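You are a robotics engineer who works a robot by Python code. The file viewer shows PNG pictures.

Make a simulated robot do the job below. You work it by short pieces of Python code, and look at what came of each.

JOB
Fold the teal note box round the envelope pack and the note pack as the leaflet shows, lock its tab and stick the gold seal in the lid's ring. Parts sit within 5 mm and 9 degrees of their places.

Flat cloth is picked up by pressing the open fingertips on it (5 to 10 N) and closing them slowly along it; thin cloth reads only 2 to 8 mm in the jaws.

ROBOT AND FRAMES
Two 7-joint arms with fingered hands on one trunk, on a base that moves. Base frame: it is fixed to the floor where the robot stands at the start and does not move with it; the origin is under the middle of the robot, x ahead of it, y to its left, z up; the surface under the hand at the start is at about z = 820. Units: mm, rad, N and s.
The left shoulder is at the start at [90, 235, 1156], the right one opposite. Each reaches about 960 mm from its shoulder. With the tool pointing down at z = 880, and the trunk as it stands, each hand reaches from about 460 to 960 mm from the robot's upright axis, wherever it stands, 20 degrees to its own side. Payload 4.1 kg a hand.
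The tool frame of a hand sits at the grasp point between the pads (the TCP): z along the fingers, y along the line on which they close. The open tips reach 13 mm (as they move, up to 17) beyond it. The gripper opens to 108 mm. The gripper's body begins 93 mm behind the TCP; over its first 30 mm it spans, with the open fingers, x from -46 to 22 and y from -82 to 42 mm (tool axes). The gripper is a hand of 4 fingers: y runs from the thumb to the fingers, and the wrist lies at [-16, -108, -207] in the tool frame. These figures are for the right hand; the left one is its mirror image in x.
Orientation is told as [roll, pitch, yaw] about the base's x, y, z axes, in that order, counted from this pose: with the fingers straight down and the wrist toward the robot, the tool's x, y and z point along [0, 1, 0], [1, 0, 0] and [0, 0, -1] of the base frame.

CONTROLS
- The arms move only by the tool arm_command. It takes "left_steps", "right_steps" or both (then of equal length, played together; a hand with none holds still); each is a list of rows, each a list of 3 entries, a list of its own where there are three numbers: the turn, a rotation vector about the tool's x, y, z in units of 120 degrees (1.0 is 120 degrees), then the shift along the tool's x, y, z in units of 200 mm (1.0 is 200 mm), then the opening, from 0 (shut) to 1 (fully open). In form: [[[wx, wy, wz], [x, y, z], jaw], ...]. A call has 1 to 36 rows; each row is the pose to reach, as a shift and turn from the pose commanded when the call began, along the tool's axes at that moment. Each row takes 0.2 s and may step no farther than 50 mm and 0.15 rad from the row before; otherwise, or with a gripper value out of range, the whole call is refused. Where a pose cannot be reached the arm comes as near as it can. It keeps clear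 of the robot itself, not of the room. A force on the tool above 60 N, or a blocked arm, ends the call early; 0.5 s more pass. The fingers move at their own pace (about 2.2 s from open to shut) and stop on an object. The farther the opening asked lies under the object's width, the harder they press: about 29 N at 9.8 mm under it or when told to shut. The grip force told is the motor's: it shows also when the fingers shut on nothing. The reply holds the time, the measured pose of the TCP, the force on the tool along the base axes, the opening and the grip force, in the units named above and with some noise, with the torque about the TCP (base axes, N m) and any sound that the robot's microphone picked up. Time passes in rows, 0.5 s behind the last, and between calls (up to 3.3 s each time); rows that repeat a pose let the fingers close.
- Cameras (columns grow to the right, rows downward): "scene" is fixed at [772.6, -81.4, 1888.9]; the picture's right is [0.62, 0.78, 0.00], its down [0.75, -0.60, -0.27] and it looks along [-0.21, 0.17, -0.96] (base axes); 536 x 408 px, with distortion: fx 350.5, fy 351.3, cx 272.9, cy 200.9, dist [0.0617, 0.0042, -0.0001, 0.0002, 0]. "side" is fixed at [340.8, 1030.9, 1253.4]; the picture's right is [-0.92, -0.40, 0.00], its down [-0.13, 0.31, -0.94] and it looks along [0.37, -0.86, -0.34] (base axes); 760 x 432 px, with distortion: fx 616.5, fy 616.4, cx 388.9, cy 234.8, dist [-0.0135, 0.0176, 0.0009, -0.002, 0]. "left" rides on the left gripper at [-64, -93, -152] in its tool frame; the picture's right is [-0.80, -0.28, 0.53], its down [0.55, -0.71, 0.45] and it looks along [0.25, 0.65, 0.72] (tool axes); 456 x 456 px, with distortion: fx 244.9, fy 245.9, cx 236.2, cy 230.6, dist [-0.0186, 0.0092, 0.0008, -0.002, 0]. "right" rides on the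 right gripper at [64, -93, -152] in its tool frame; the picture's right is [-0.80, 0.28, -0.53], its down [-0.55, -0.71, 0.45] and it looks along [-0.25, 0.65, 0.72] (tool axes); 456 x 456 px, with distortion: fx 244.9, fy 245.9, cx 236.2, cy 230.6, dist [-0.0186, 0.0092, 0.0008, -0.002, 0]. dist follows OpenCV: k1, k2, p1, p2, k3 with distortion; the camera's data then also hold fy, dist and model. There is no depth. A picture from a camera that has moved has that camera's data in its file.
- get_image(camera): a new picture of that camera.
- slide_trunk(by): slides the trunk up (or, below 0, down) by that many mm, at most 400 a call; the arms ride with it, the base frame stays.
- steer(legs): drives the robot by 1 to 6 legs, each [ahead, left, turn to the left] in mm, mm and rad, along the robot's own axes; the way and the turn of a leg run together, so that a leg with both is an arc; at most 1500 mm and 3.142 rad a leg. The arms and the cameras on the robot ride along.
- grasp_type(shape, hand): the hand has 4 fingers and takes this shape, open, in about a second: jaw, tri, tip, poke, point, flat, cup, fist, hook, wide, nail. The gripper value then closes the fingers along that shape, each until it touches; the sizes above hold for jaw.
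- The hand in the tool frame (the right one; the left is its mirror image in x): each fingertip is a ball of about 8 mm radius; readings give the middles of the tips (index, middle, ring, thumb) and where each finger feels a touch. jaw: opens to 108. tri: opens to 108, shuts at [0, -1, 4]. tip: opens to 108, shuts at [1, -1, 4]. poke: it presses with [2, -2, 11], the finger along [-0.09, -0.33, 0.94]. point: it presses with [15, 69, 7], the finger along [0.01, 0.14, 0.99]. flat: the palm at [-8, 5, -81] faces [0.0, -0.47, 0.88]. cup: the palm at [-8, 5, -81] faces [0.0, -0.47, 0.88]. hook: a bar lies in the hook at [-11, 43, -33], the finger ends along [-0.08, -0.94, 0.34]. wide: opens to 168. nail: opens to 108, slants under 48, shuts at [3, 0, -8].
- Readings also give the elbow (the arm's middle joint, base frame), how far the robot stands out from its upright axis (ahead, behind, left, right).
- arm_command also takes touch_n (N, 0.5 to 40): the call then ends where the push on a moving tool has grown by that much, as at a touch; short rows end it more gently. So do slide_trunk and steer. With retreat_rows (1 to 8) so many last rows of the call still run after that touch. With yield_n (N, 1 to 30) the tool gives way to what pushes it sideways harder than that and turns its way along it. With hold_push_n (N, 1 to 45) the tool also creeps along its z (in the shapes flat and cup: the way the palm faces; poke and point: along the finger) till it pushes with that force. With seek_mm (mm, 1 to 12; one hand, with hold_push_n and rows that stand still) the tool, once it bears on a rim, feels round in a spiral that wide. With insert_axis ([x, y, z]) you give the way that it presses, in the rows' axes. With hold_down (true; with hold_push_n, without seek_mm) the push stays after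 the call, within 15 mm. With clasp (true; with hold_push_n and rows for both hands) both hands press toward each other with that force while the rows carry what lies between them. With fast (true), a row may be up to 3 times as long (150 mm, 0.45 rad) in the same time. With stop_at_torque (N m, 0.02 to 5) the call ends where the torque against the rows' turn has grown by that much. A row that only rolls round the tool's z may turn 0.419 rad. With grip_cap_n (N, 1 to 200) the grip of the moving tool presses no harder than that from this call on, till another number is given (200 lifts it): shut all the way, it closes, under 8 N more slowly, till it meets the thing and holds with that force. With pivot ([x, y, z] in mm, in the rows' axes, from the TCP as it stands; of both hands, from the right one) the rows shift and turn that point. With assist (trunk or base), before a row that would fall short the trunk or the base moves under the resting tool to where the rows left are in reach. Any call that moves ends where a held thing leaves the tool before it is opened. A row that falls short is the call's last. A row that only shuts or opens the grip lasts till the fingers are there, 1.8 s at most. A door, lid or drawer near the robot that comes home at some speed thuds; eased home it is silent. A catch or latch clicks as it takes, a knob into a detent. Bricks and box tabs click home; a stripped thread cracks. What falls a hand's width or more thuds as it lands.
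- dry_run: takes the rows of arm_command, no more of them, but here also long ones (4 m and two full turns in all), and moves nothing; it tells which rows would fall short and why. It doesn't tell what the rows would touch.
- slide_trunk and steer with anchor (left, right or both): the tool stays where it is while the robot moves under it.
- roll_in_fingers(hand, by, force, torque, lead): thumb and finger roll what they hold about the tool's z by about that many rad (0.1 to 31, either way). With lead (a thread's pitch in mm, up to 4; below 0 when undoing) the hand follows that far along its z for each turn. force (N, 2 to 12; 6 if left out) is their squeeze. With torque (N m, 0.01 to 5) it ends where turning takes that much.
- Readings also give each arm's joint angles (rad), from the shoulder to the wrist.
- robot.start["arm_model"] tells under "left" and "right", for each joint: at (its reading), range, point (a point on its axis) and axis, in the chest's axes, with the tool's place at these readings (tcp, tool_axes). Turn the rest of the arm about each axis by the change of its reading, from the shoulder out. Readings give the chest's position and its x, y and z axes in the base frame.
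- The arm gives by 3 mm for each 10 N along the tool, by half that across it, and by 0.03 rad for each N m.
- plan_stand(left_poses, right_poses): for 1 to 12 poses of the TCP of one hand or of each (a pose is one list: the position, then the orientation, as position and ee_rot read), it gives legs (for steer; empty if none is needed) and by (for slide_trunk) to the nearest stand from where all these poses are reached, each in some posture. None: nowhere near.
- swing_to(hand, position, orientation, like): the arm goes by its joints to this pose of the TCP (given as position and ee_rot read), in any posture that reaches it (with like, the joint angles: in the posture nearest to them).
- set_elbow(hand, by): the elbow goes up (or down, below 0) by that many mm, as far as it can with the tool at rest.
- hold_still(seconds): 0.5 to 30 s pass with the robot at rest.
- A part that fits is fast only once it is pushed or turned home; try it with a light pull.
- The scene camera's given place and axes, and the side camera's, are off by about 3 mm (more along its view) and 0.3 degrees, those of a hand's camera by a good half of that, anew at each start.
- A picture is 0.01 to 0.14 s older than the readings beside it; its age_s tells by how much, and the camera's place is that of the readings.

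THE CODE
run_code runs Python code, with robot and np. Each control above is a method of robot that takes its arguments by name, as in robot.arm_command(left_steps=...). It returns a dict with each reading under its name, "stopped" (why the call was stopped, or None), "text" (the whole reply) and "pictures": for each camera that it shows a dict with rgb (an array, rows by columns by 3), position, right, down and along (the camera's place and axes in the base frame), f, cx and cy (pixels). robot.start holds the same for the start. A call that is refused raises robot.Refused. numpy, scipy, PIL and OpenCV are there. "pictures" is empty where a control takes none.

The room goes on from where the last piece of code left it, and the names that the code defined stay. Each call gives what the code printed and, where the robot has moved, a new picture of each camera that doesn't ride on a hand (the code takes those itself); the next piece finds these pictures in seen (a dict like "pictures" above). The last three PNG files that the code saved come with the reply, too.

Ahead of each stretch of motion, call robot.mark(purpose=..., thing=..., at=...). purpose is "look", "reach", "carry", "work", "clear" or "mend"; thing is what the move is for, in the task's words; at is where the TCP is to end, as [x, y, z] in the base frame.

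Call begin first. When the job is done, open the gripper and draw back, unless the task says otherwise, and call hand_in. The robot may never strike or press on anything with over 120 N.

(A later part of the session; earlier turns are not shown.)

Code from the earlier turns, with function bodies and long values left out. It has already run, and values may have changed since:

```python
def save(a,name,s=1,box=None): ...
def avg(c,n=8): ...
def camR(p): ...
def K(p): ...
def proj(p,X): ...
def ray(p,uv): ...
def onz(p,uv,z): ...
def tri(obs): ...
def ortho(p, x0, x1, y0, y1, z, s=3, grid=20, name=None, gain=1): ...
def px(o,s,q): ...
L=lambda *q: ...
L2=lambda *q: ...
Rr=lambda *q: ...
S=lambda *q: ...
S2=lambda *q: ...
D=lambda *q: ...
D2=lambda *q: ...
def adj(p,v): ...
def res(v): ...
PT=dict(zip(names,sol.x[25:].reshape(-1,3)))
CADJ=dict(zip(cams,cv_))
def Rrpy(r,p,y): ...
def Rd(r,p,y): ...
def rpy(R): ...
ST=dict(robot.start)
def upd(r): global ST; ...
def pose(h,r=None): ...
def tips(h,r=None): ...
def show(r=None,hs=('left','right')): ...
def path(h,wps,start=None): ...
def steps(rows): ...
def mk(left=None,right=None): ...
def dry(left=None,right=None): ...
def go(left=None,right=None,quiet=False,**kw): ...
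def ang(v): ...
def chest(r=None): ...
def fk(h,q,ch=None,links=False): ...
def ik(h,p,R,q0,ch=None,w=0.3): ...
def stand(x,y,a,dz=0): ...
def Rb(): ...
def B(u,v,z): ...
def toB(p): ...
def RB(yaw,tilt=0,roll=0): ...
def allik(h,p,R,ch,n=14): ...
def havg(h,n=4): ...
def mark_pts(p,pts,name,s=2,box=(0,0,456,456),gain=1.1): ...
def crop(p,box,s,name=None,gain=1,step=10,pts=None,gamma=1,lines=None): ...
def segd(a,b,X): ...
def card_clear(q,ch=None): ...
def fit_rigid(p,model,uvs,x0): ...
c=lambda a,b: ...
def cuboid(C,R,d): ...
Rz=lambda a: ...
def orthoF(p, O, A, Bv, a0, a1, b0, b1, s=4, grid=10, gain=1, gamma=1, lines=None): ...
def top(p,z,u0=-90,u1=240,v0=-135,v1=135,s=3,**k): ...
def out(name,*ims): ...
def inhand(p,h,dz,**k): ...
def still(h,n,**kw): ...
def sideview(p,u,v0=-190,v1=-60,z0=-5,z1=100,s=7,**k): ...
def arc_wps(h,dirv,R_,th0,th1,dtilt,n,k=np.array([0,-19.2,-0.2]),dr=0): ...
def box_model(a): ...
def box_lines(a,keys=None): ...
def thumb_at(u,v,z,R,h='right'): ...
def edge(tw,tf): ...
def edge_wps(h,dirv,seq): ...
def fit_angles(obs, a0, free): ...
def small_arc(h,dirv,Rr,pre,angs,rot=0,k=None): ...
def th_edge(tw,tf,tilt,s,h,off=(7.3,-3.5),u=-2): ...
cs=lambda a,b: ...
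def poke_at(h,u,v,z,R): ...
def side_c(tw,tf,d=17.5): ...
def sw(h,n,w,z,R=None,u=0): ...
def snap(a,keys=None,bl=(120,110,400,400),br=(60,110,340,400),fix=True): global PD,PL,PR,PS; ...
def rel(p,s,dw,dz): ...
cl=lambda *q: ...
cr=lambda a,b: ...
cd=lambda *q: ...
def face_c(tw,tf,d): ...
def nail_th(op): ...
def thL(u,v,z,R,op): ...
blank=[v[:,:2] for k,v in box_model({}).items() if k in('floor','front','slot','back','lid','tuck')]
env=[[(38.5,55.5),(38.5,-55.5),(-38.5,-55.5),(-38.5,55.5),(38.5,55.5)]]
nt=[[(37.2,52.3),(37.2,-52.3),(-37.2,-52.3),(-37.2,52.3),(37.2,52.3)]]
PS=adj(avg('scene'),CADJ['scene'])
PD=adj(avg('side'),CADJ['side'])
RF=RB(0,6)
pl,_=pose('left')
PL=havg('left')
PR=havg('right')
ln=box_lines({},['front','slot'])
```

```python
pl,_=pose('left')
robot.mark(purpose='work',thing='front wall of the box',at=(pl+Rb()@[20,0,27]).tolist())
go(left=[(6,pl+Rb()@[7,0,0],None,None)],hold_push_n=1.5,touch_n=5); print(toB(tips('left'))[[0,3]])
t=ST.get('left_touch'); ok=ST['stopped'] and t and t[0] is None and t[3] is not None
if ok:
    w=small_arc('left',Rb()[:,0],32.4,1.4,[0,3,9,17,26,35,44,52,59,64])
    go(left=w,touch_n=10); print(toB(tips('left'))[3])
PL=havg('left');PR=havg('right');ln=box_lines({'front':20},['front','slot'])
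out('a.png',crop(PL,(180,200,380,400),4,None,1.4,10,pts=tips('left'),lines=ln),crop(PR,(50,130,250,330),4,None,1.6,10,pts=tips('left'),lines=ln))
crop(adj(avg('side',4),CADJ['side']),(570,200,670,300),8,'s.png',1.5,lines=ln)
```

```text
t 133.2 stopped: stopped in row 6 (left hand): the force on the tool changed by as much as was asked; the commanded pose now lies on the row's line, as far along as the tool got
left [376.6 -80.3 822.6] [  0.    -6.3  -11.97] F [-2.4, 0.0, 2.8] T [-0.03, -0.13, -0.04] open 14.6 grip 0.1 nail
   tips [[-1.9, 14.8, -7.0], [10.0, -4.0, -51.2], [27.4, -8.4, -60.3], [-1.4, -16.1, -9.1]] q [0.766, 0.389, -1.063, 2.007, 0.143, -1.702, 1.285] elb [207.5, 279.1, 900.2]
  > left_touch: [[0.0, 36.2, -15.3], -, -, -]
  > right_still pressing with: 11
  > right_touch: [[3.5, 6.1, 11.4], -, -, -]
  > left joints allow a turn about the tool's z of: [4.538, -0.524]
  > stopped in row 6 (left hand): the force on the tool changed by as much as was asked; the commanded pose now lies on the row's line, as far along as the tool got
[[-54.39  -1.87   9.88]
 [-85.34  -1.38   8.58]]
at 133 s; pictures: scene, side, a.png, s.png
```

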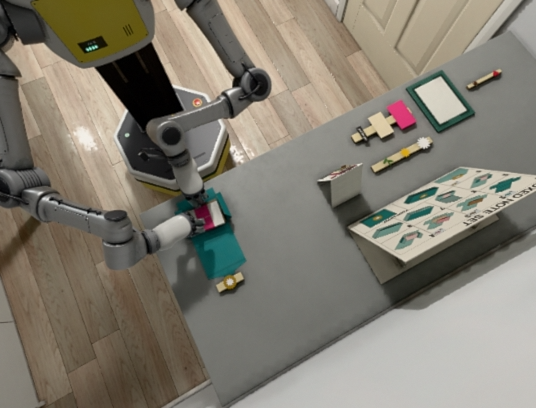

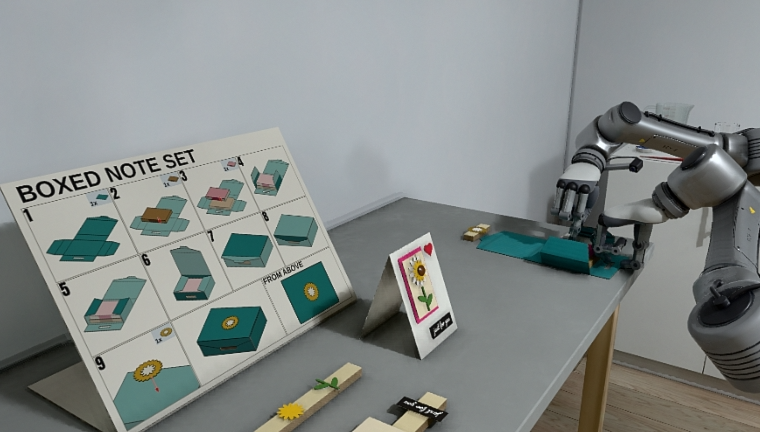

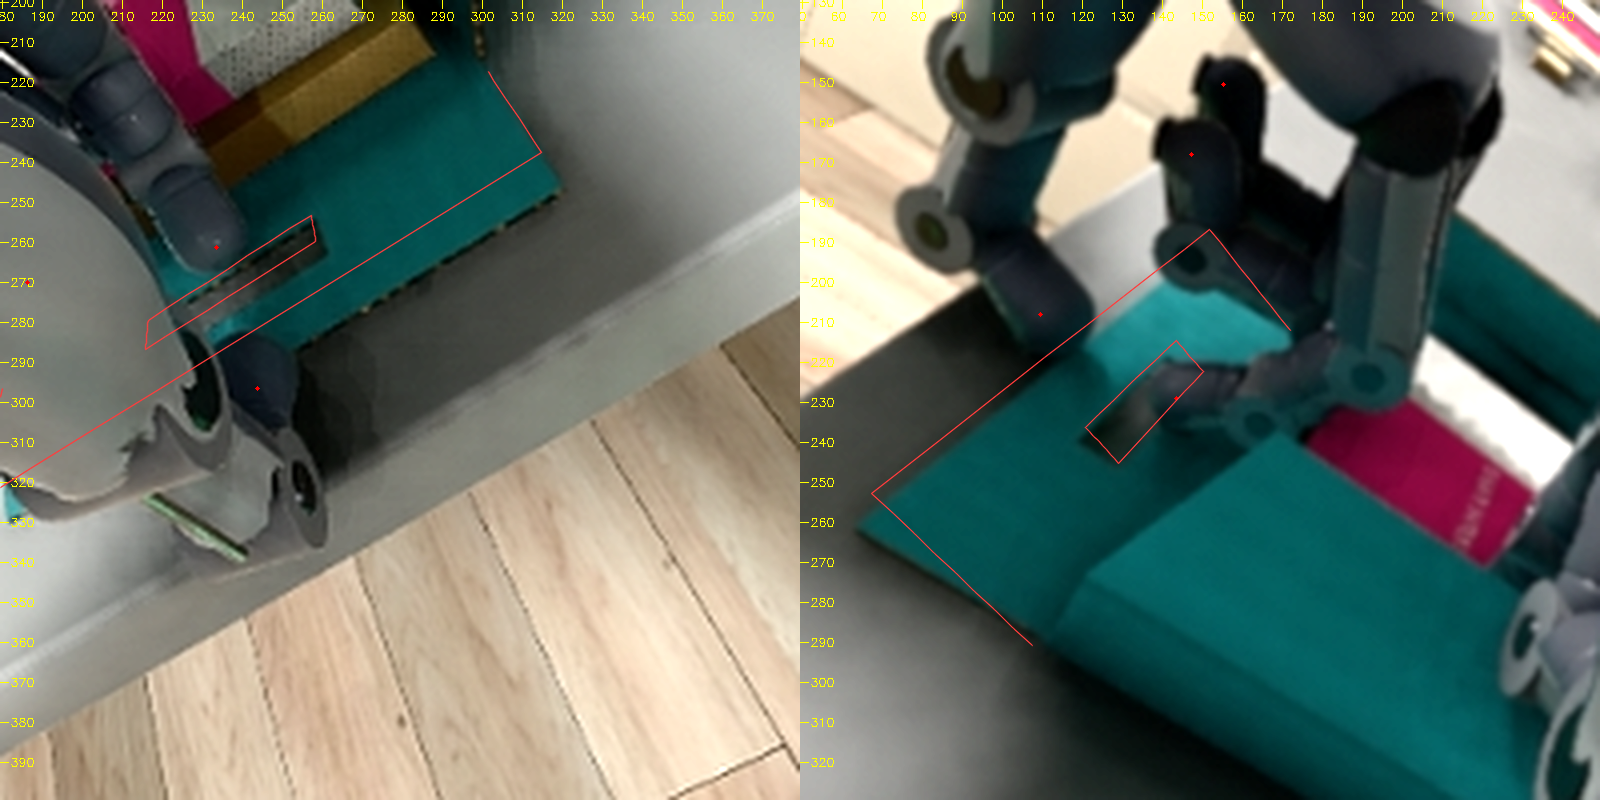

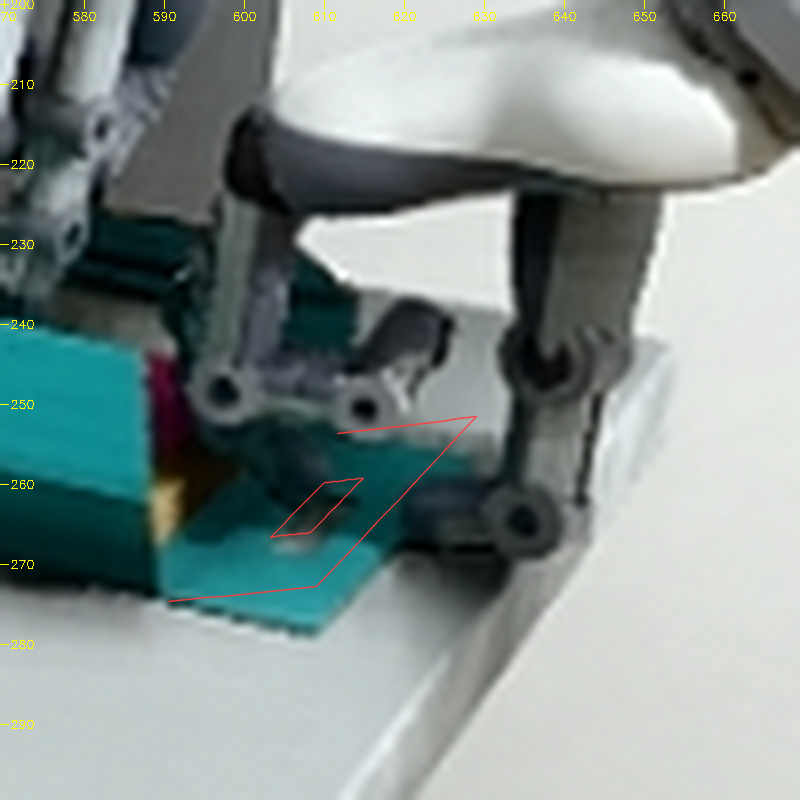

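```python
pl,Rl=pose('left');pr,Rr_=pose('right')
R2=RB(0,2.5)
robot.mark(purpose='mend',thing='box blank, drawn by its slot to the table edge',at=(pl+Rb()@[-38,0,-2]).tolist())
go(left=[(2,pl+Rb()@[-5,0,-0.5],RB(0,4.5),None),(2,pl+Rb()@[-6.5,0,-1.2],R2,None)],right=[(4,pr+Rb()@[-3,0,22],None,None)],quiet=True)
still('left',3,hold_push_n=1.5)
print(toB(tips('left'))[[0,3]])
PL=havg('left');PR=havg('right');ln=box_lines({},['front','slot'])
out('a.png',crop(PL,(180,200,380,400),4,None,1.4,10,pts=tips('left'),lines=ln),top(PL,-1,-130,-20,-80,70,5,gain=1.5,lines=blank))
```

```text
t 135.2 stopped: None
left [371.8 -78.1 820.3] [  0.11  -2.46 -12.09] F [0.0, 0.7, 0.6] T [0.03, 0.03, -0.02] open 15.9 grip 0.0 nail
   tips [[-2.1, 16.5, -8.0], [10.0, -4.0, -51.2], [27.4, -8.4, -60.3], [-1.4, -16.1, -9.1]] q [0.771, 0.379, -1.035, 2.007, 0.213, -1.738, 1.267] elb [207.7, 273.5, 900.4]
  > left_mean force: [-0.24, 0.12, 0.6]
  > left_touch: [-, -, -, [-5.4, -11.7, 0.6]]
  > right_mean force: [-0.39, 0.12, -0.17]
  > left joints allow a turn about the tool's z of: [2.967, -0.349]
[[-57.35  -0.96   7.7 ]
 [-89.97  -0.21   7.4 ]]
at 135 s; pictures: scene, side, a.png
```

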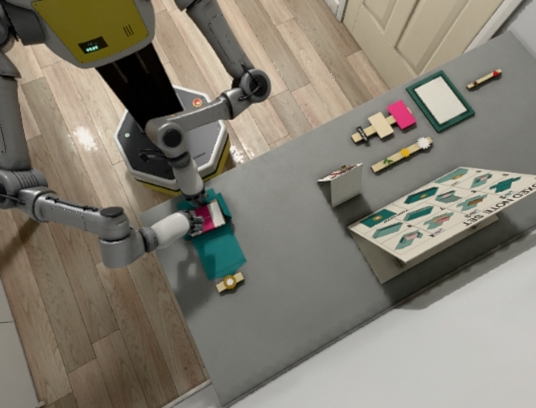

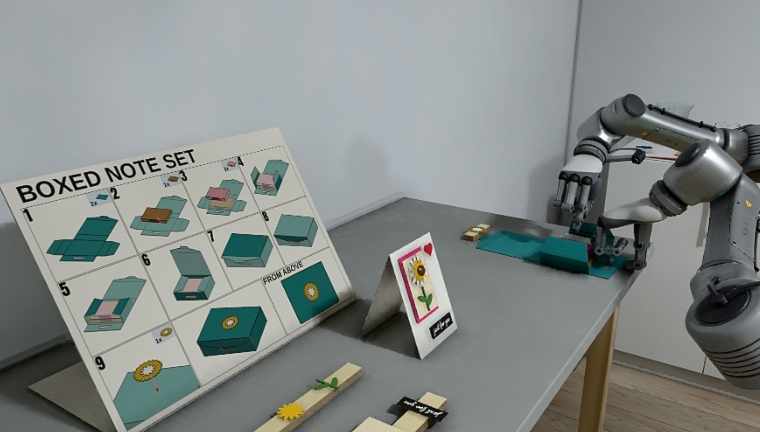

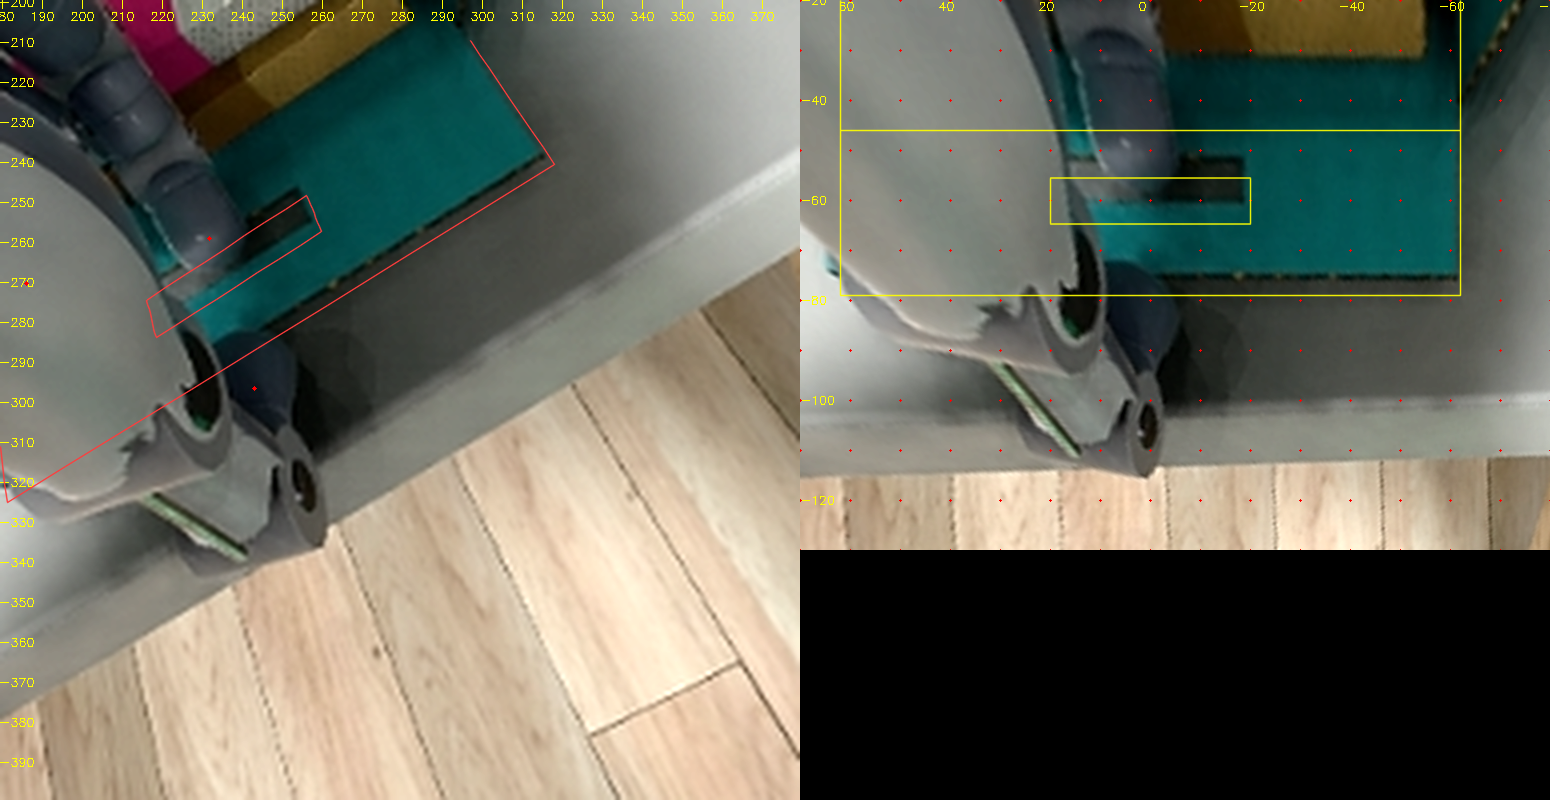

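```python
show()
print([np.round(toB(t),1) for t in tips('left')]); print([np.round(toB(t),1) for t in tips('right')])
A0=dict(wL=63,fL=68,wR=63,fR=68)
snap(A0,bl=(80,80,400,400))
```

```text
t 135.2 stopped: None
left [371.8 -78.1 820.3] [  0.11  -2.46 -12.09] F [0.0, 0.7, 0.6] T [0.03, 0.03, -0.02] open 15.9 grip 0.0 nail
   tips [[-2.1, 16.5, -8.0], [10.0, -4.0, -51.2], [27.4, -8.4, -60.3], [-1.4, -16.1, -9.1]] q [0.771, 0.379, -1.035, 2.007, 0.213, -1.738, 1.267] elb [207.7, 273.5, 900.4]
right [ 456.7 -123.4  871.2] [  0.17 -21.03  80.44] F [-0.5, -0.8, -0.5] T [-0.01, 0.02, -0.01] open 0.1 grip 0.1 poke
   tips [[2.2, 1.2, 4.3], [-9.8, -3.7, -50.8], [-27.3, -6.7, -58.7], [6.1, -2.6, -44.7]] q [0.916, 0.592, -0.632, 1.496, 1.745, -1.159, -0.84] elb [125.8, -424.5, 984.5]
  > left_mean force: [-0.24, 0.12, 0.6]
  > left_touch: [-, -, -, [-5.4, -11.7, 0.6]]
  > right_mean force: [-0.39, 0.12, -0.17]
  > left joints allow a turn about the tool's z of: [2.967, -0.349]
[array([-57.4,  -1. ,   7.7]), array([-79.7,  11.1,  50. ]), array([-84.4,  28.5,  58.9]), array([-90. ,  -0.2,   7.4])]
[array([ 16.6, -22.9,  46.3]), array([ 29.8, -46.7,  96. ]), array([ 47.6, -51.6, 102.2]), array([ 13.8, -44.2,  90.7])]
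at 135 s; pictures: a.png, b.png
```

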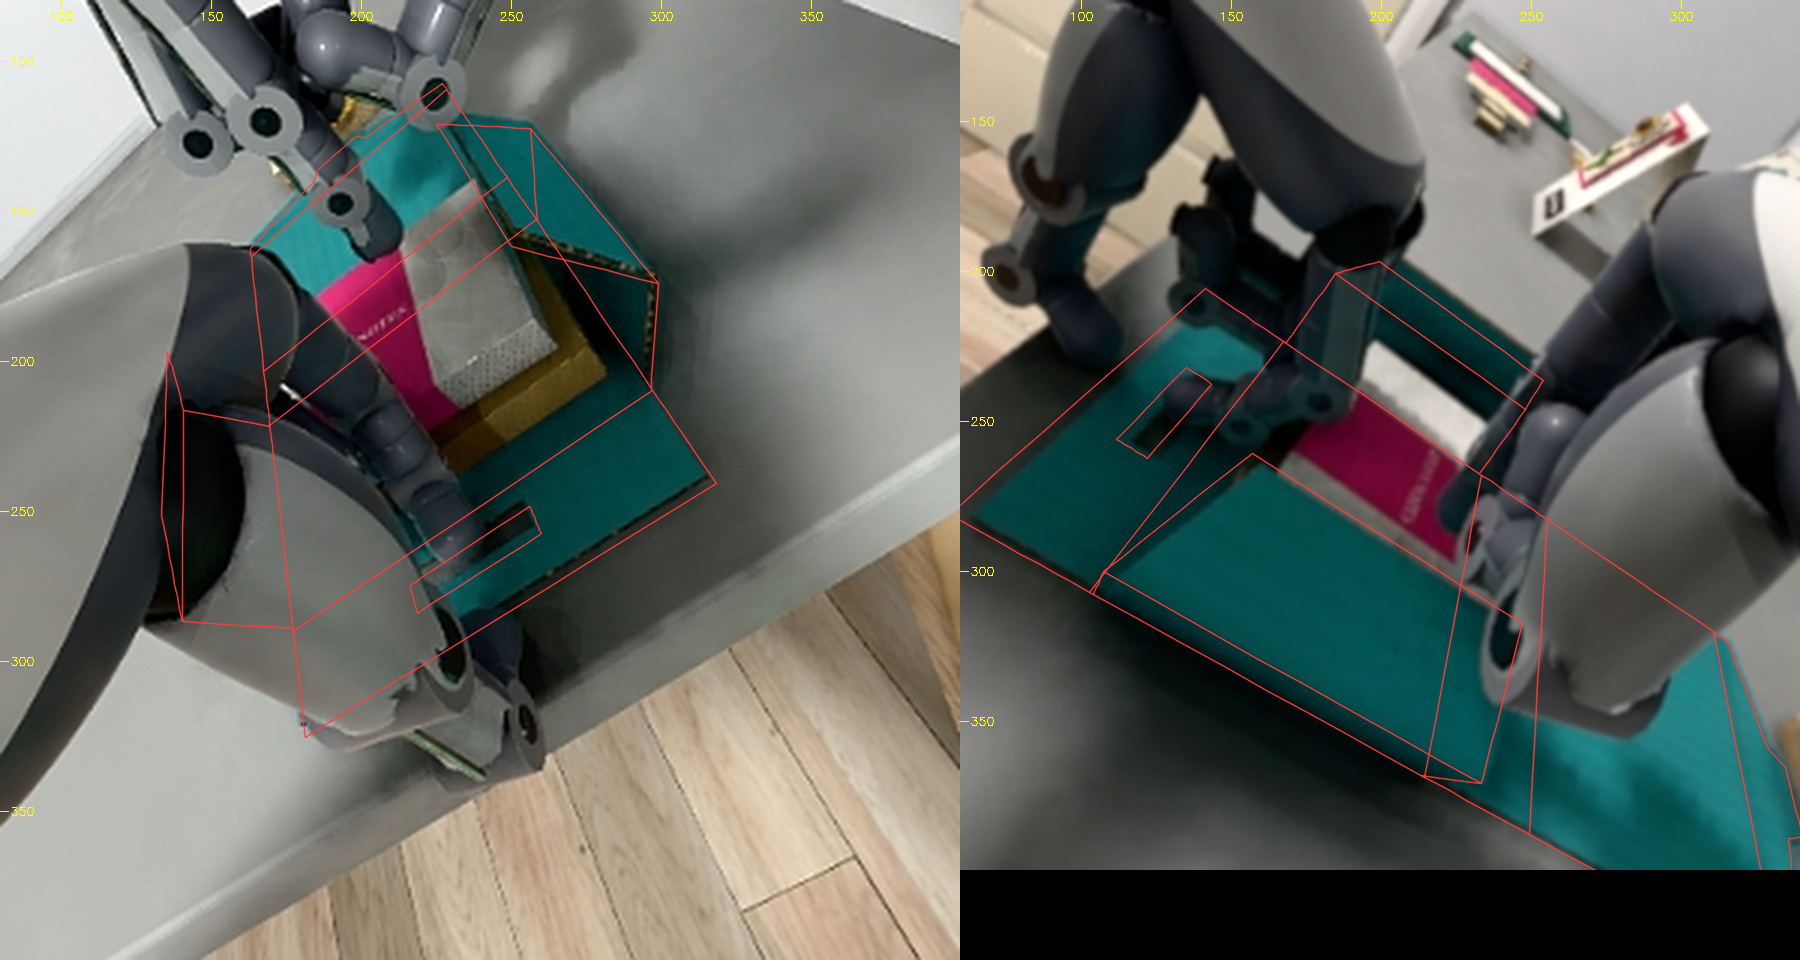

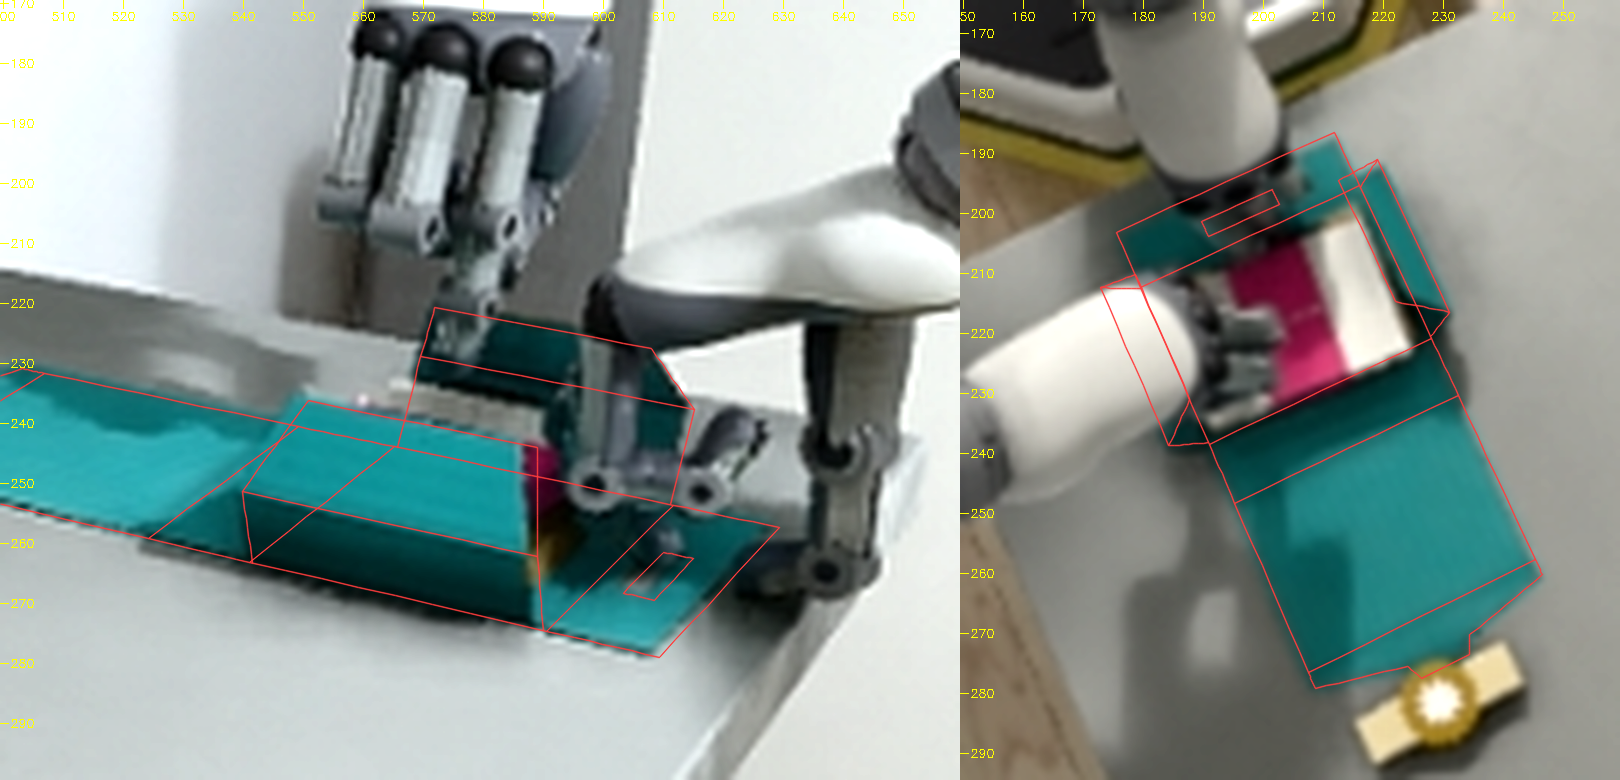

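```python
PL=havg('left',8);PR=havg('right',8)
p,R=pose('left'); ti=tips('left')
nt_=ti[0]+R@np.array([0,-6.5,8.5]); print(toB(nt_))
out('a.png',crop(PL,(195,225,275,305),10,None,2.0,10,pts=[nt_,ti[0],ti[3]]),crop(PR,(95,205,175,285),10,None,2.2,10,pts=[nt_,ti[0],ti[3]]))
out('b.png',top(PL,0.3,-115,-20,-80,40,6,gain=2),top(PR,0.3,-115,-20,-80,70,6,gain=2))
out('c.png',crop(PD,(590,230,650,285),14,None,1.8,10,pts=[nt_,ti[0],ti[3]]))
```

```text
[-63.48  -0.93  -1.07]
at 135 s; pictures: a.png, b.png, c.png
```

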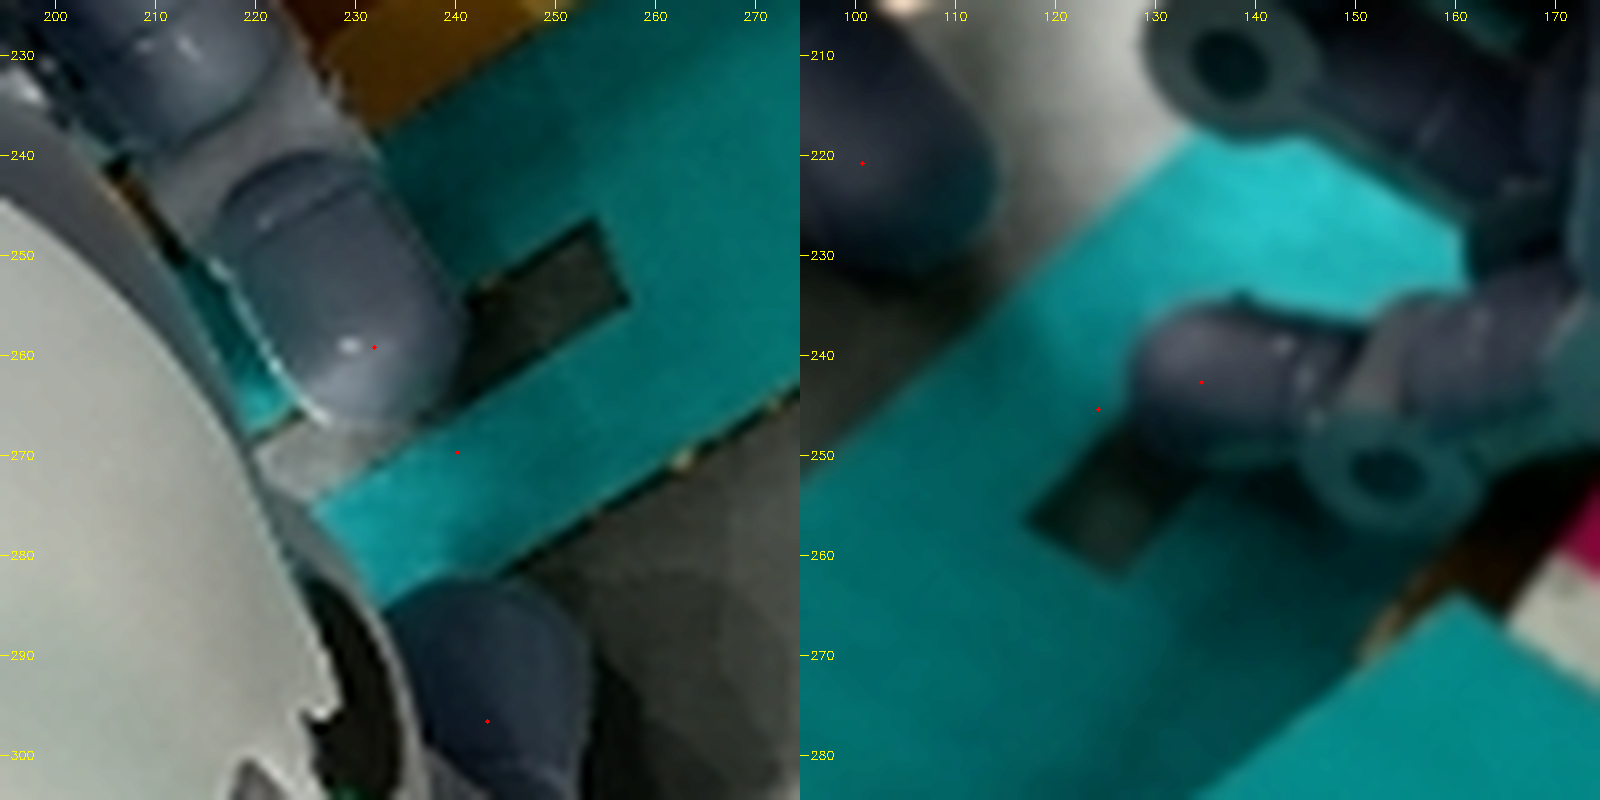

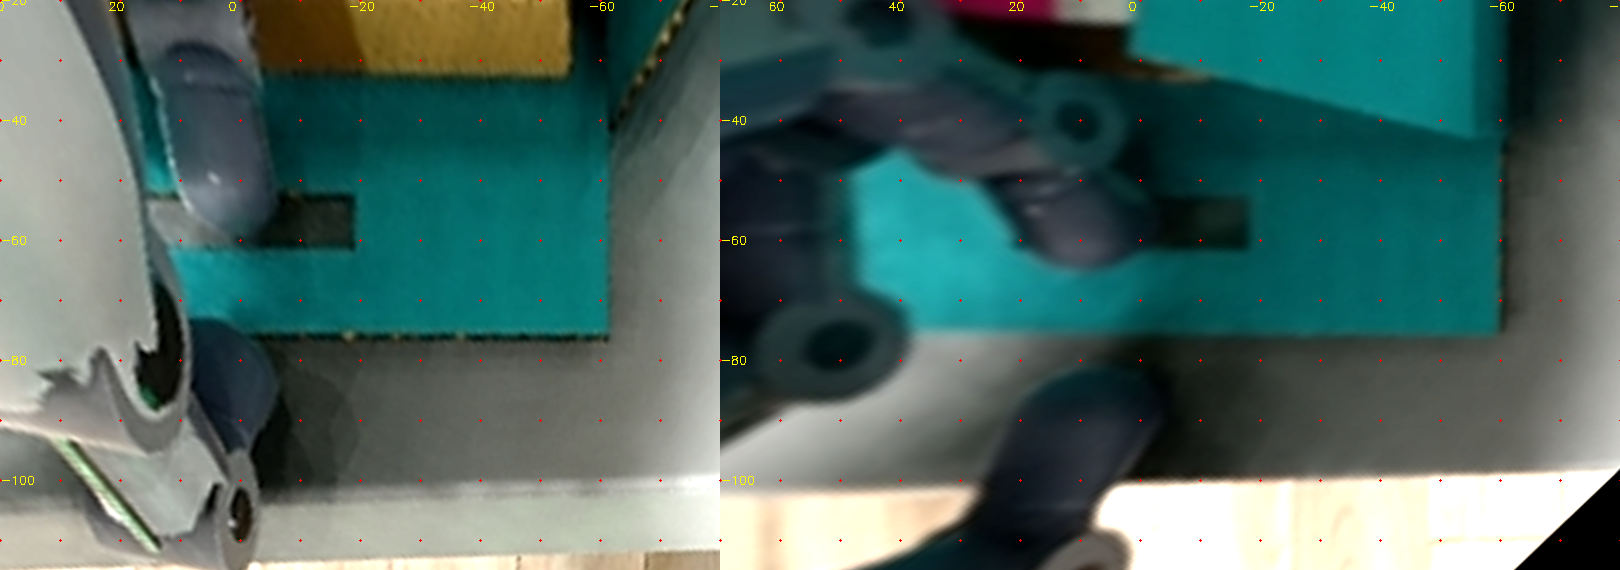

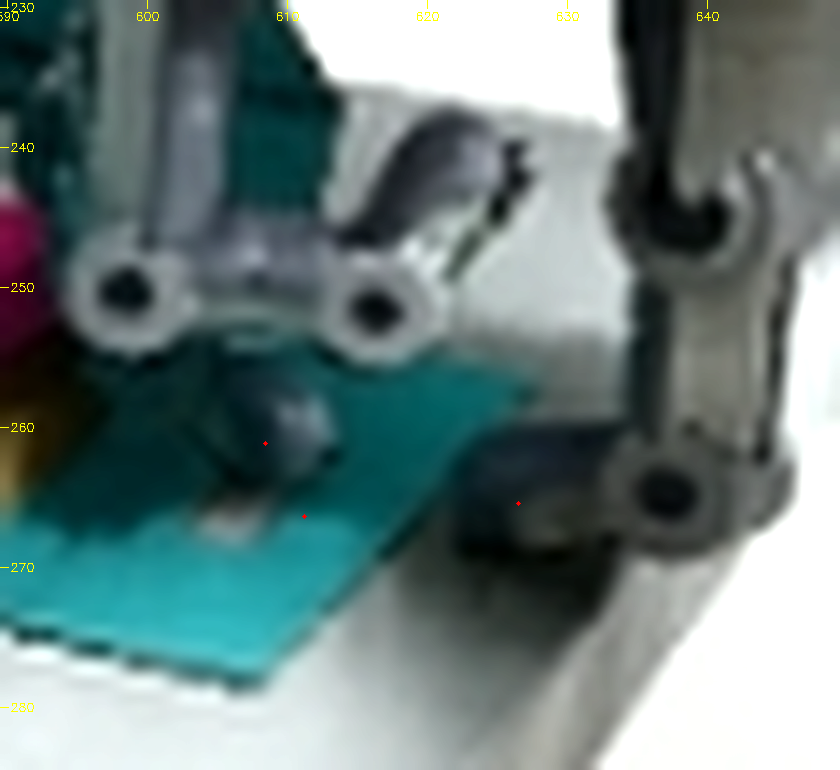

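```python
BC=B(3,0.5,0); print(BC)   # both hand cameras show the blank 3 mm farther
def nail_ix(op): return np.array([-2.0,8.3+op*108/2,-7.6])
def ixL(u,v,z,R,op): return B(u,v,z)-R@nail_ix(op)
robot.mark(purpose='reach',thing='slot of the front wall of the note box',at=ixL(-57.7,-1,8.6,RB(0,10),.4).tolist())
R1=RB(0,3.5);R2=RB(0,10)
w=[(2,ixL(-62,-1,11.5,RB(0,2.5),.18),RB(0,2.5),.15),(4,ixL(-61,-1,13,R1,.4),R1,.4),(3,ixL(-57.7,-1,12.5,R2,.4),R2,.4)]
dry(w,None)
go(left=w)
print([np.round(toB(t),1) for t in tips('left')])
PL=havg('left',6);PR=havg('right',6)
p,R=pose('left'); ti=tips('left'); nt_=ti[0]+R@np.array([0,-5.5,9]); print(toB(nt_))
out('b.png',top(PL,0.3,-125,-20,-80,40,6,gain=2),top(PR,0.3,-125,-20,-80,70,6,gain=2))
```

```text
[446.48 -94.67 821.3 ]
{'left_steps': (9, array([3.56, 0.05]))}
every row is in reach
left fingertips at the last pose, as now bent (base frame): [[376.0, -81.0, 832.0], [352.0, -65.0, 871.0], [350.0, -46.0, 879.0], [345.0, -74.0, 828.0]]
t 137.3 stopped: None
left [362.3 -76.9 821.7] [  0.06  -9.85 -12.03] F [0.1, -0.2, 1.4] T [0.02, 0.0, 0.03] open 42.0 grip 0.1 nail
   tips [[-0.2, 29.0, -7.3], [10.0, -4.0, -51.2], [27.4, -8.4, -60.3], [0.6, -29.9, -9.2]] q [0.731, 0.396, -1.108, 2.056, 0.038, -1.71, 1.307] elb [196.9, 282.5, 888.0]
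  > left joints allow a turn about the tool's z of: [4.712, -0.698]
[array([-58.7,  -0.3,  12.6]), array([-98.7,   9.8,  50.2]), array([-104.6,   27.2,   58.4]), array([-117.1,    0.5,    4.3])]
[-62.59  -0.33   2.75]
at 137 s; pictures: scene, side, b.png
```

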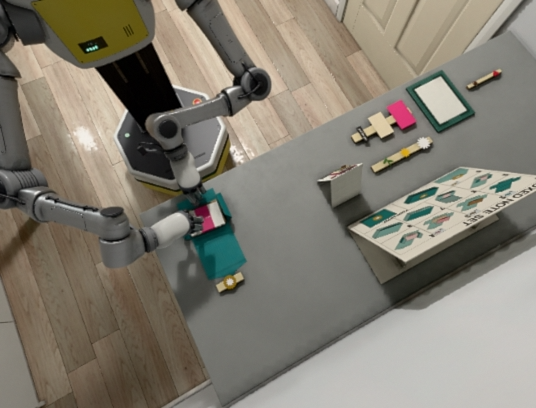

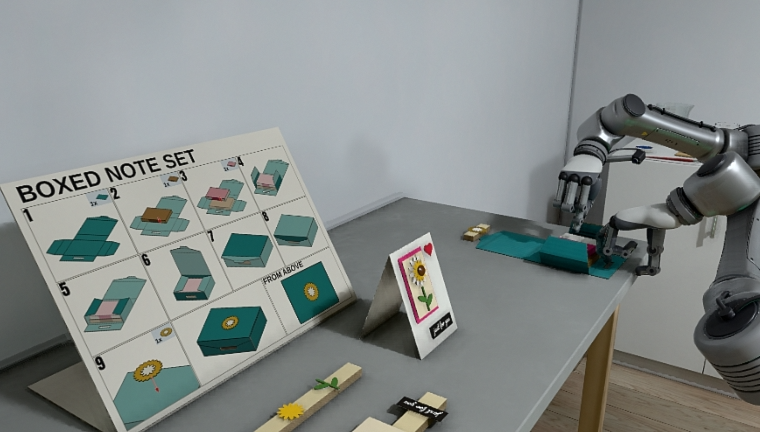

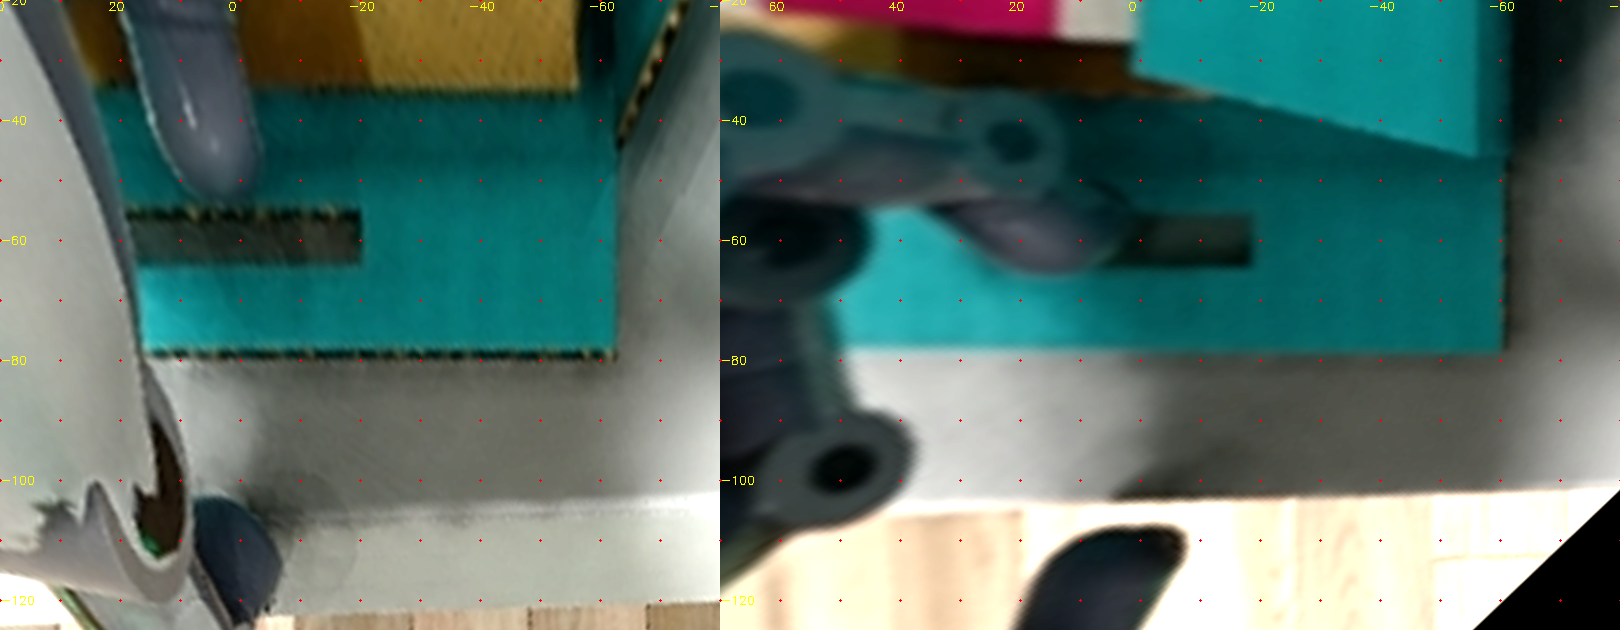

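```python
p,R=pose('left')
go(left=[(4,p+Rb()@[1.8,0,-6.0],RB(0,10),None)],touch_n=1.5)
print([np.round(toB(t),1) for t in tips('left')])
```

```text
t 138.7 stopped: stopped in row 4 (left hand): the force on the tool changed by as much as was asked; the commanded pose now lies on the row's line, as far along as the tool got
left [363.7 -76.9 816.7] [ -0.11 -10.26 -11.97] F [-0.3, -0.6, 0.2] T [0.0, -0.01, -0.02] open 43.1 grip 0.0 nail
   tips [[-0.9, 28.3, -8.4], [10.0, -4.0, -51.2], [27.4, -8.4, -60.3], [0.6, -29.9, -9.2]] q [0.723, 0.398, -1.112, 2.049, 0.026, -1.693, 1.311] elb [194.1, 284.2, 885.9]
  > left joints allow a turn about the tool's z of: [4.887, -0.524]
  > stopped in row 4 (left hand): the force on the tool changed by as much as was asked; the commanded pose now lies on the row's line, as far along as the tool got
[array([-58.3,  -0.7,   8.7]), array([-97.7,  10.3,  45. ]), array([-103.7,   27.7,   53.2]), array([-115.7,    0.8,   -0.9])]
at 139 s; pictures: scene, side
```

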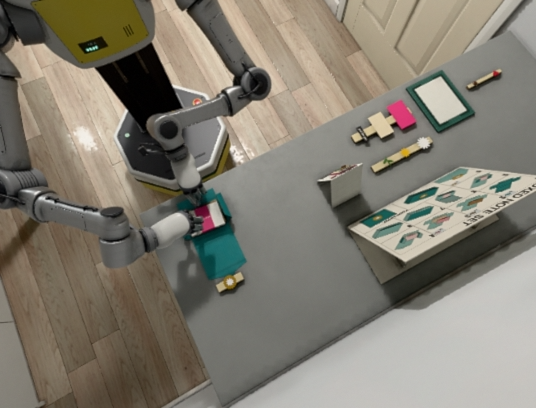

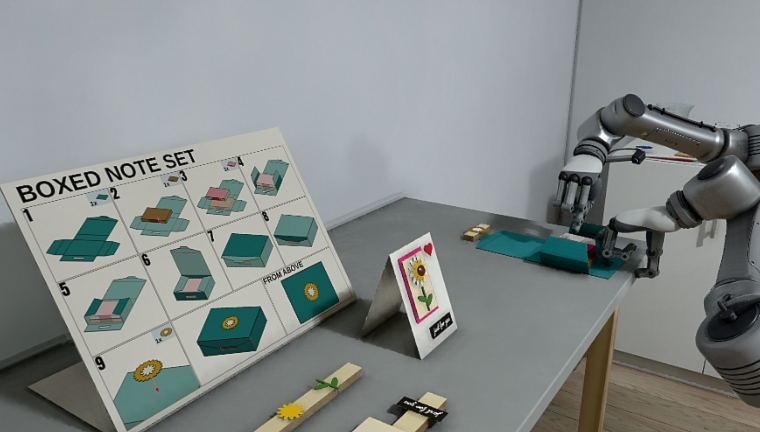

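```python
p,R=pose('left'); R=RB(0,10)
tgt=p+Rb()@[-35.5,0,0]
robot.mark(purpose='work',thing='pull the note box blank to the table edge',at=tgt.tolist())
go(left=[(2,p+Rb()@[-0.5,0,-0.7],R,None),(10,tgt+[0,0,-0.7],R,None)],hold_push_n=2)
print([np.round(toB(t),1) for t in tips('left')])
PL=havg('left',6);PR=havg('right',6)
out('b.png',top(PL,0.3,-135,-20,-80,40,6,gain=2),top(PR,0.3,-135,-20,-80,70,6,gain=2))
```

```text
t 141.6 stopped: None
left [328.9 -69.7 815.3] [ -0.06 -10.14 -11.97] F [1.6, 0.1, 3.5] T [-0.03, -0.07, -0.01] open 43.5 grip 0.2 nail
   tips [[0.3, 29.2, -8.0], [10.0, -4.0, -51.2], [27.4, -8.4, -60.3], [0.6, -29.9, -9.2]] q [0.679, 0.389, -1.143, 2.133, -0.026, -1.768, 1.318] elb [178.1, 291.4, 874.3]
  > left_touch: [[-2.8, 26.7, 0.8], -, -, -]
  > left joints allow a turn about the tool's z of: [5.061, -0.349]
[array([-92.9,   0.3,   7. ]), array([-133.2,   10. ,   43.7]), array([-139.1,   27.4,   51.9]), array([-151.3,    0.6,   -2.2])]
at 142 s; pictures: scene, side, b.png
```

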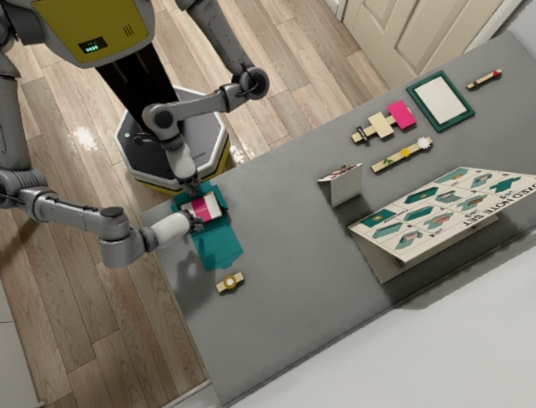

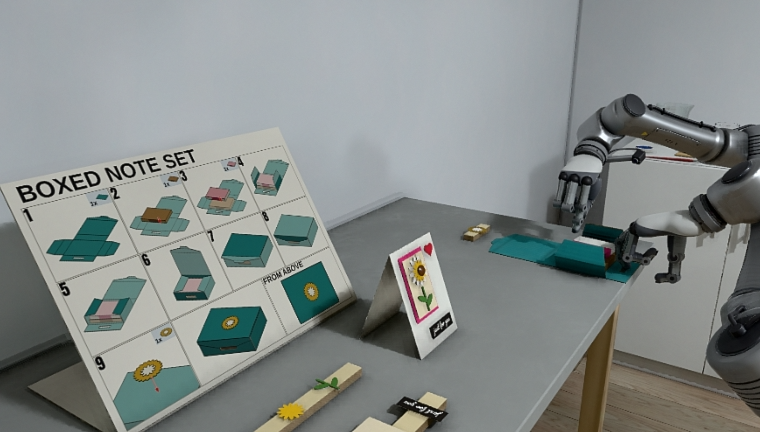

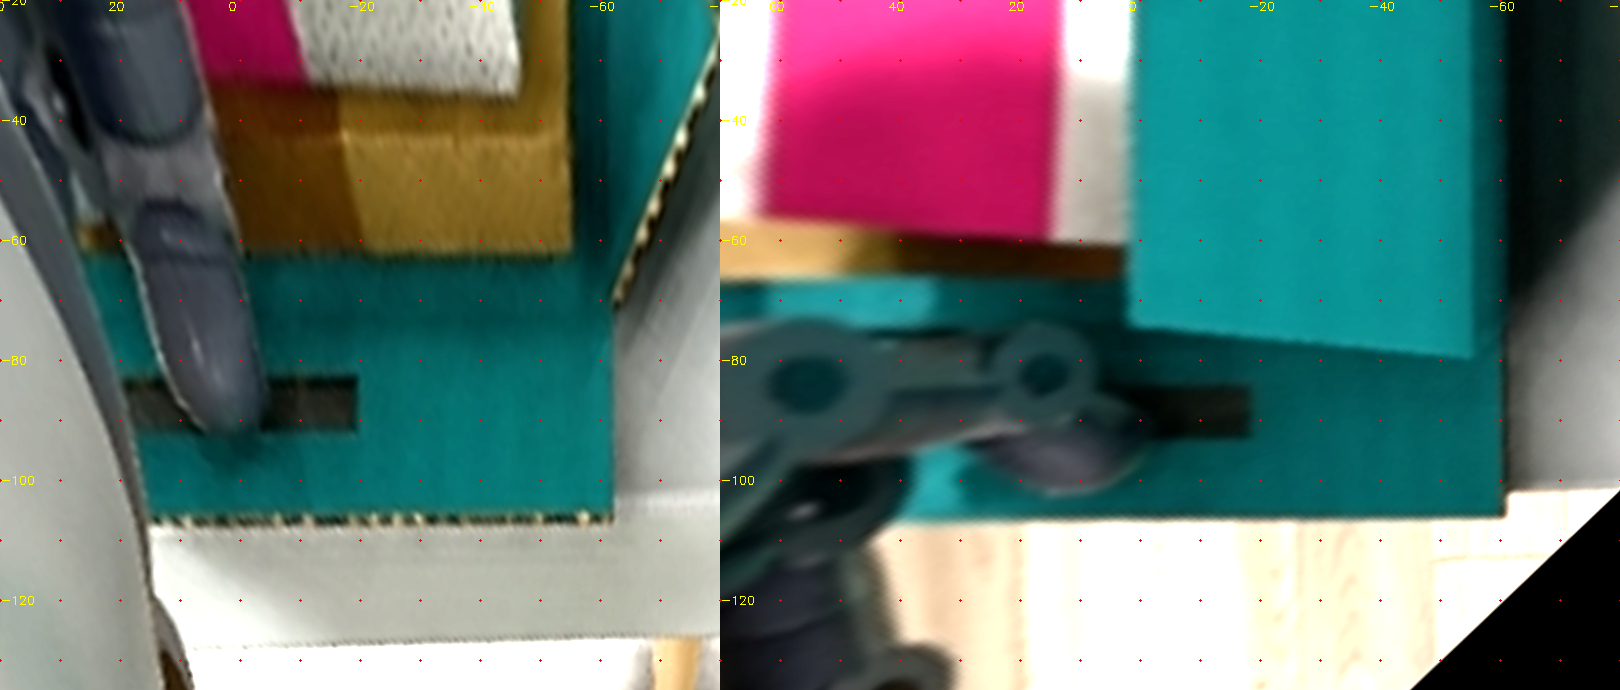

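```python
p,R=pose('left'); R=RB(0,10)
go(left=[(3,p+Rb()@[-5.5,0,0],R,None)],hold_push_n=2.5)
print([np.round(toB(t),1) for t in tips('left')])
PL=havg('left',6);PR=havg('right',6);PS=adj(avg('scene',6),CADJ['scene']);PD=adj(avg('side',6),CADJ['side'])
out('b.png',top(PL,0.3,-135,-20,-80,40,6,gain=2),top(PR,0.3,-135,-20,-80,70,6,gain=2))
out('a.png',top(PS,0.3,-130,240,-120,120,3,gain=1.3),top(PR,0.3,-130,240,-120,120,3,gain=1.6))
```

```text
t 142.8 stopped: None
left [323.7 -67.6 816.5] [  0.06 -10.14 -11.92] F [1.4, -0.3, 4.6] T [-0.04, -0.11, 0.0] open 42.1 grip 0.0 nail
   tips [[-0.4, 28.0, -6.8], [10.0, -4.0, -51.2], [27.4, -8.4, -60.3], [0.6, -29.9, -9.2]] q [0.674, 0.387, -1.148, 2.147, -0.033, -1.782, 1.319] elb [177.9, 288.1, 873.6]
  > left_touch: [[-2.9, 25.8, 0.8], -, -, -]
  > left joints allow a turn about the tool's z of: [5.061, -0.349]
[array([-99.4,   0.6,   6.8]), array([-138.7,   10.9,   44.9]), array([-144.7,   28.3,   53.1]), array([-156.8,    1.5,   -1. ])]
at 143 s; pictures: scene, side, b.png, a.png
```

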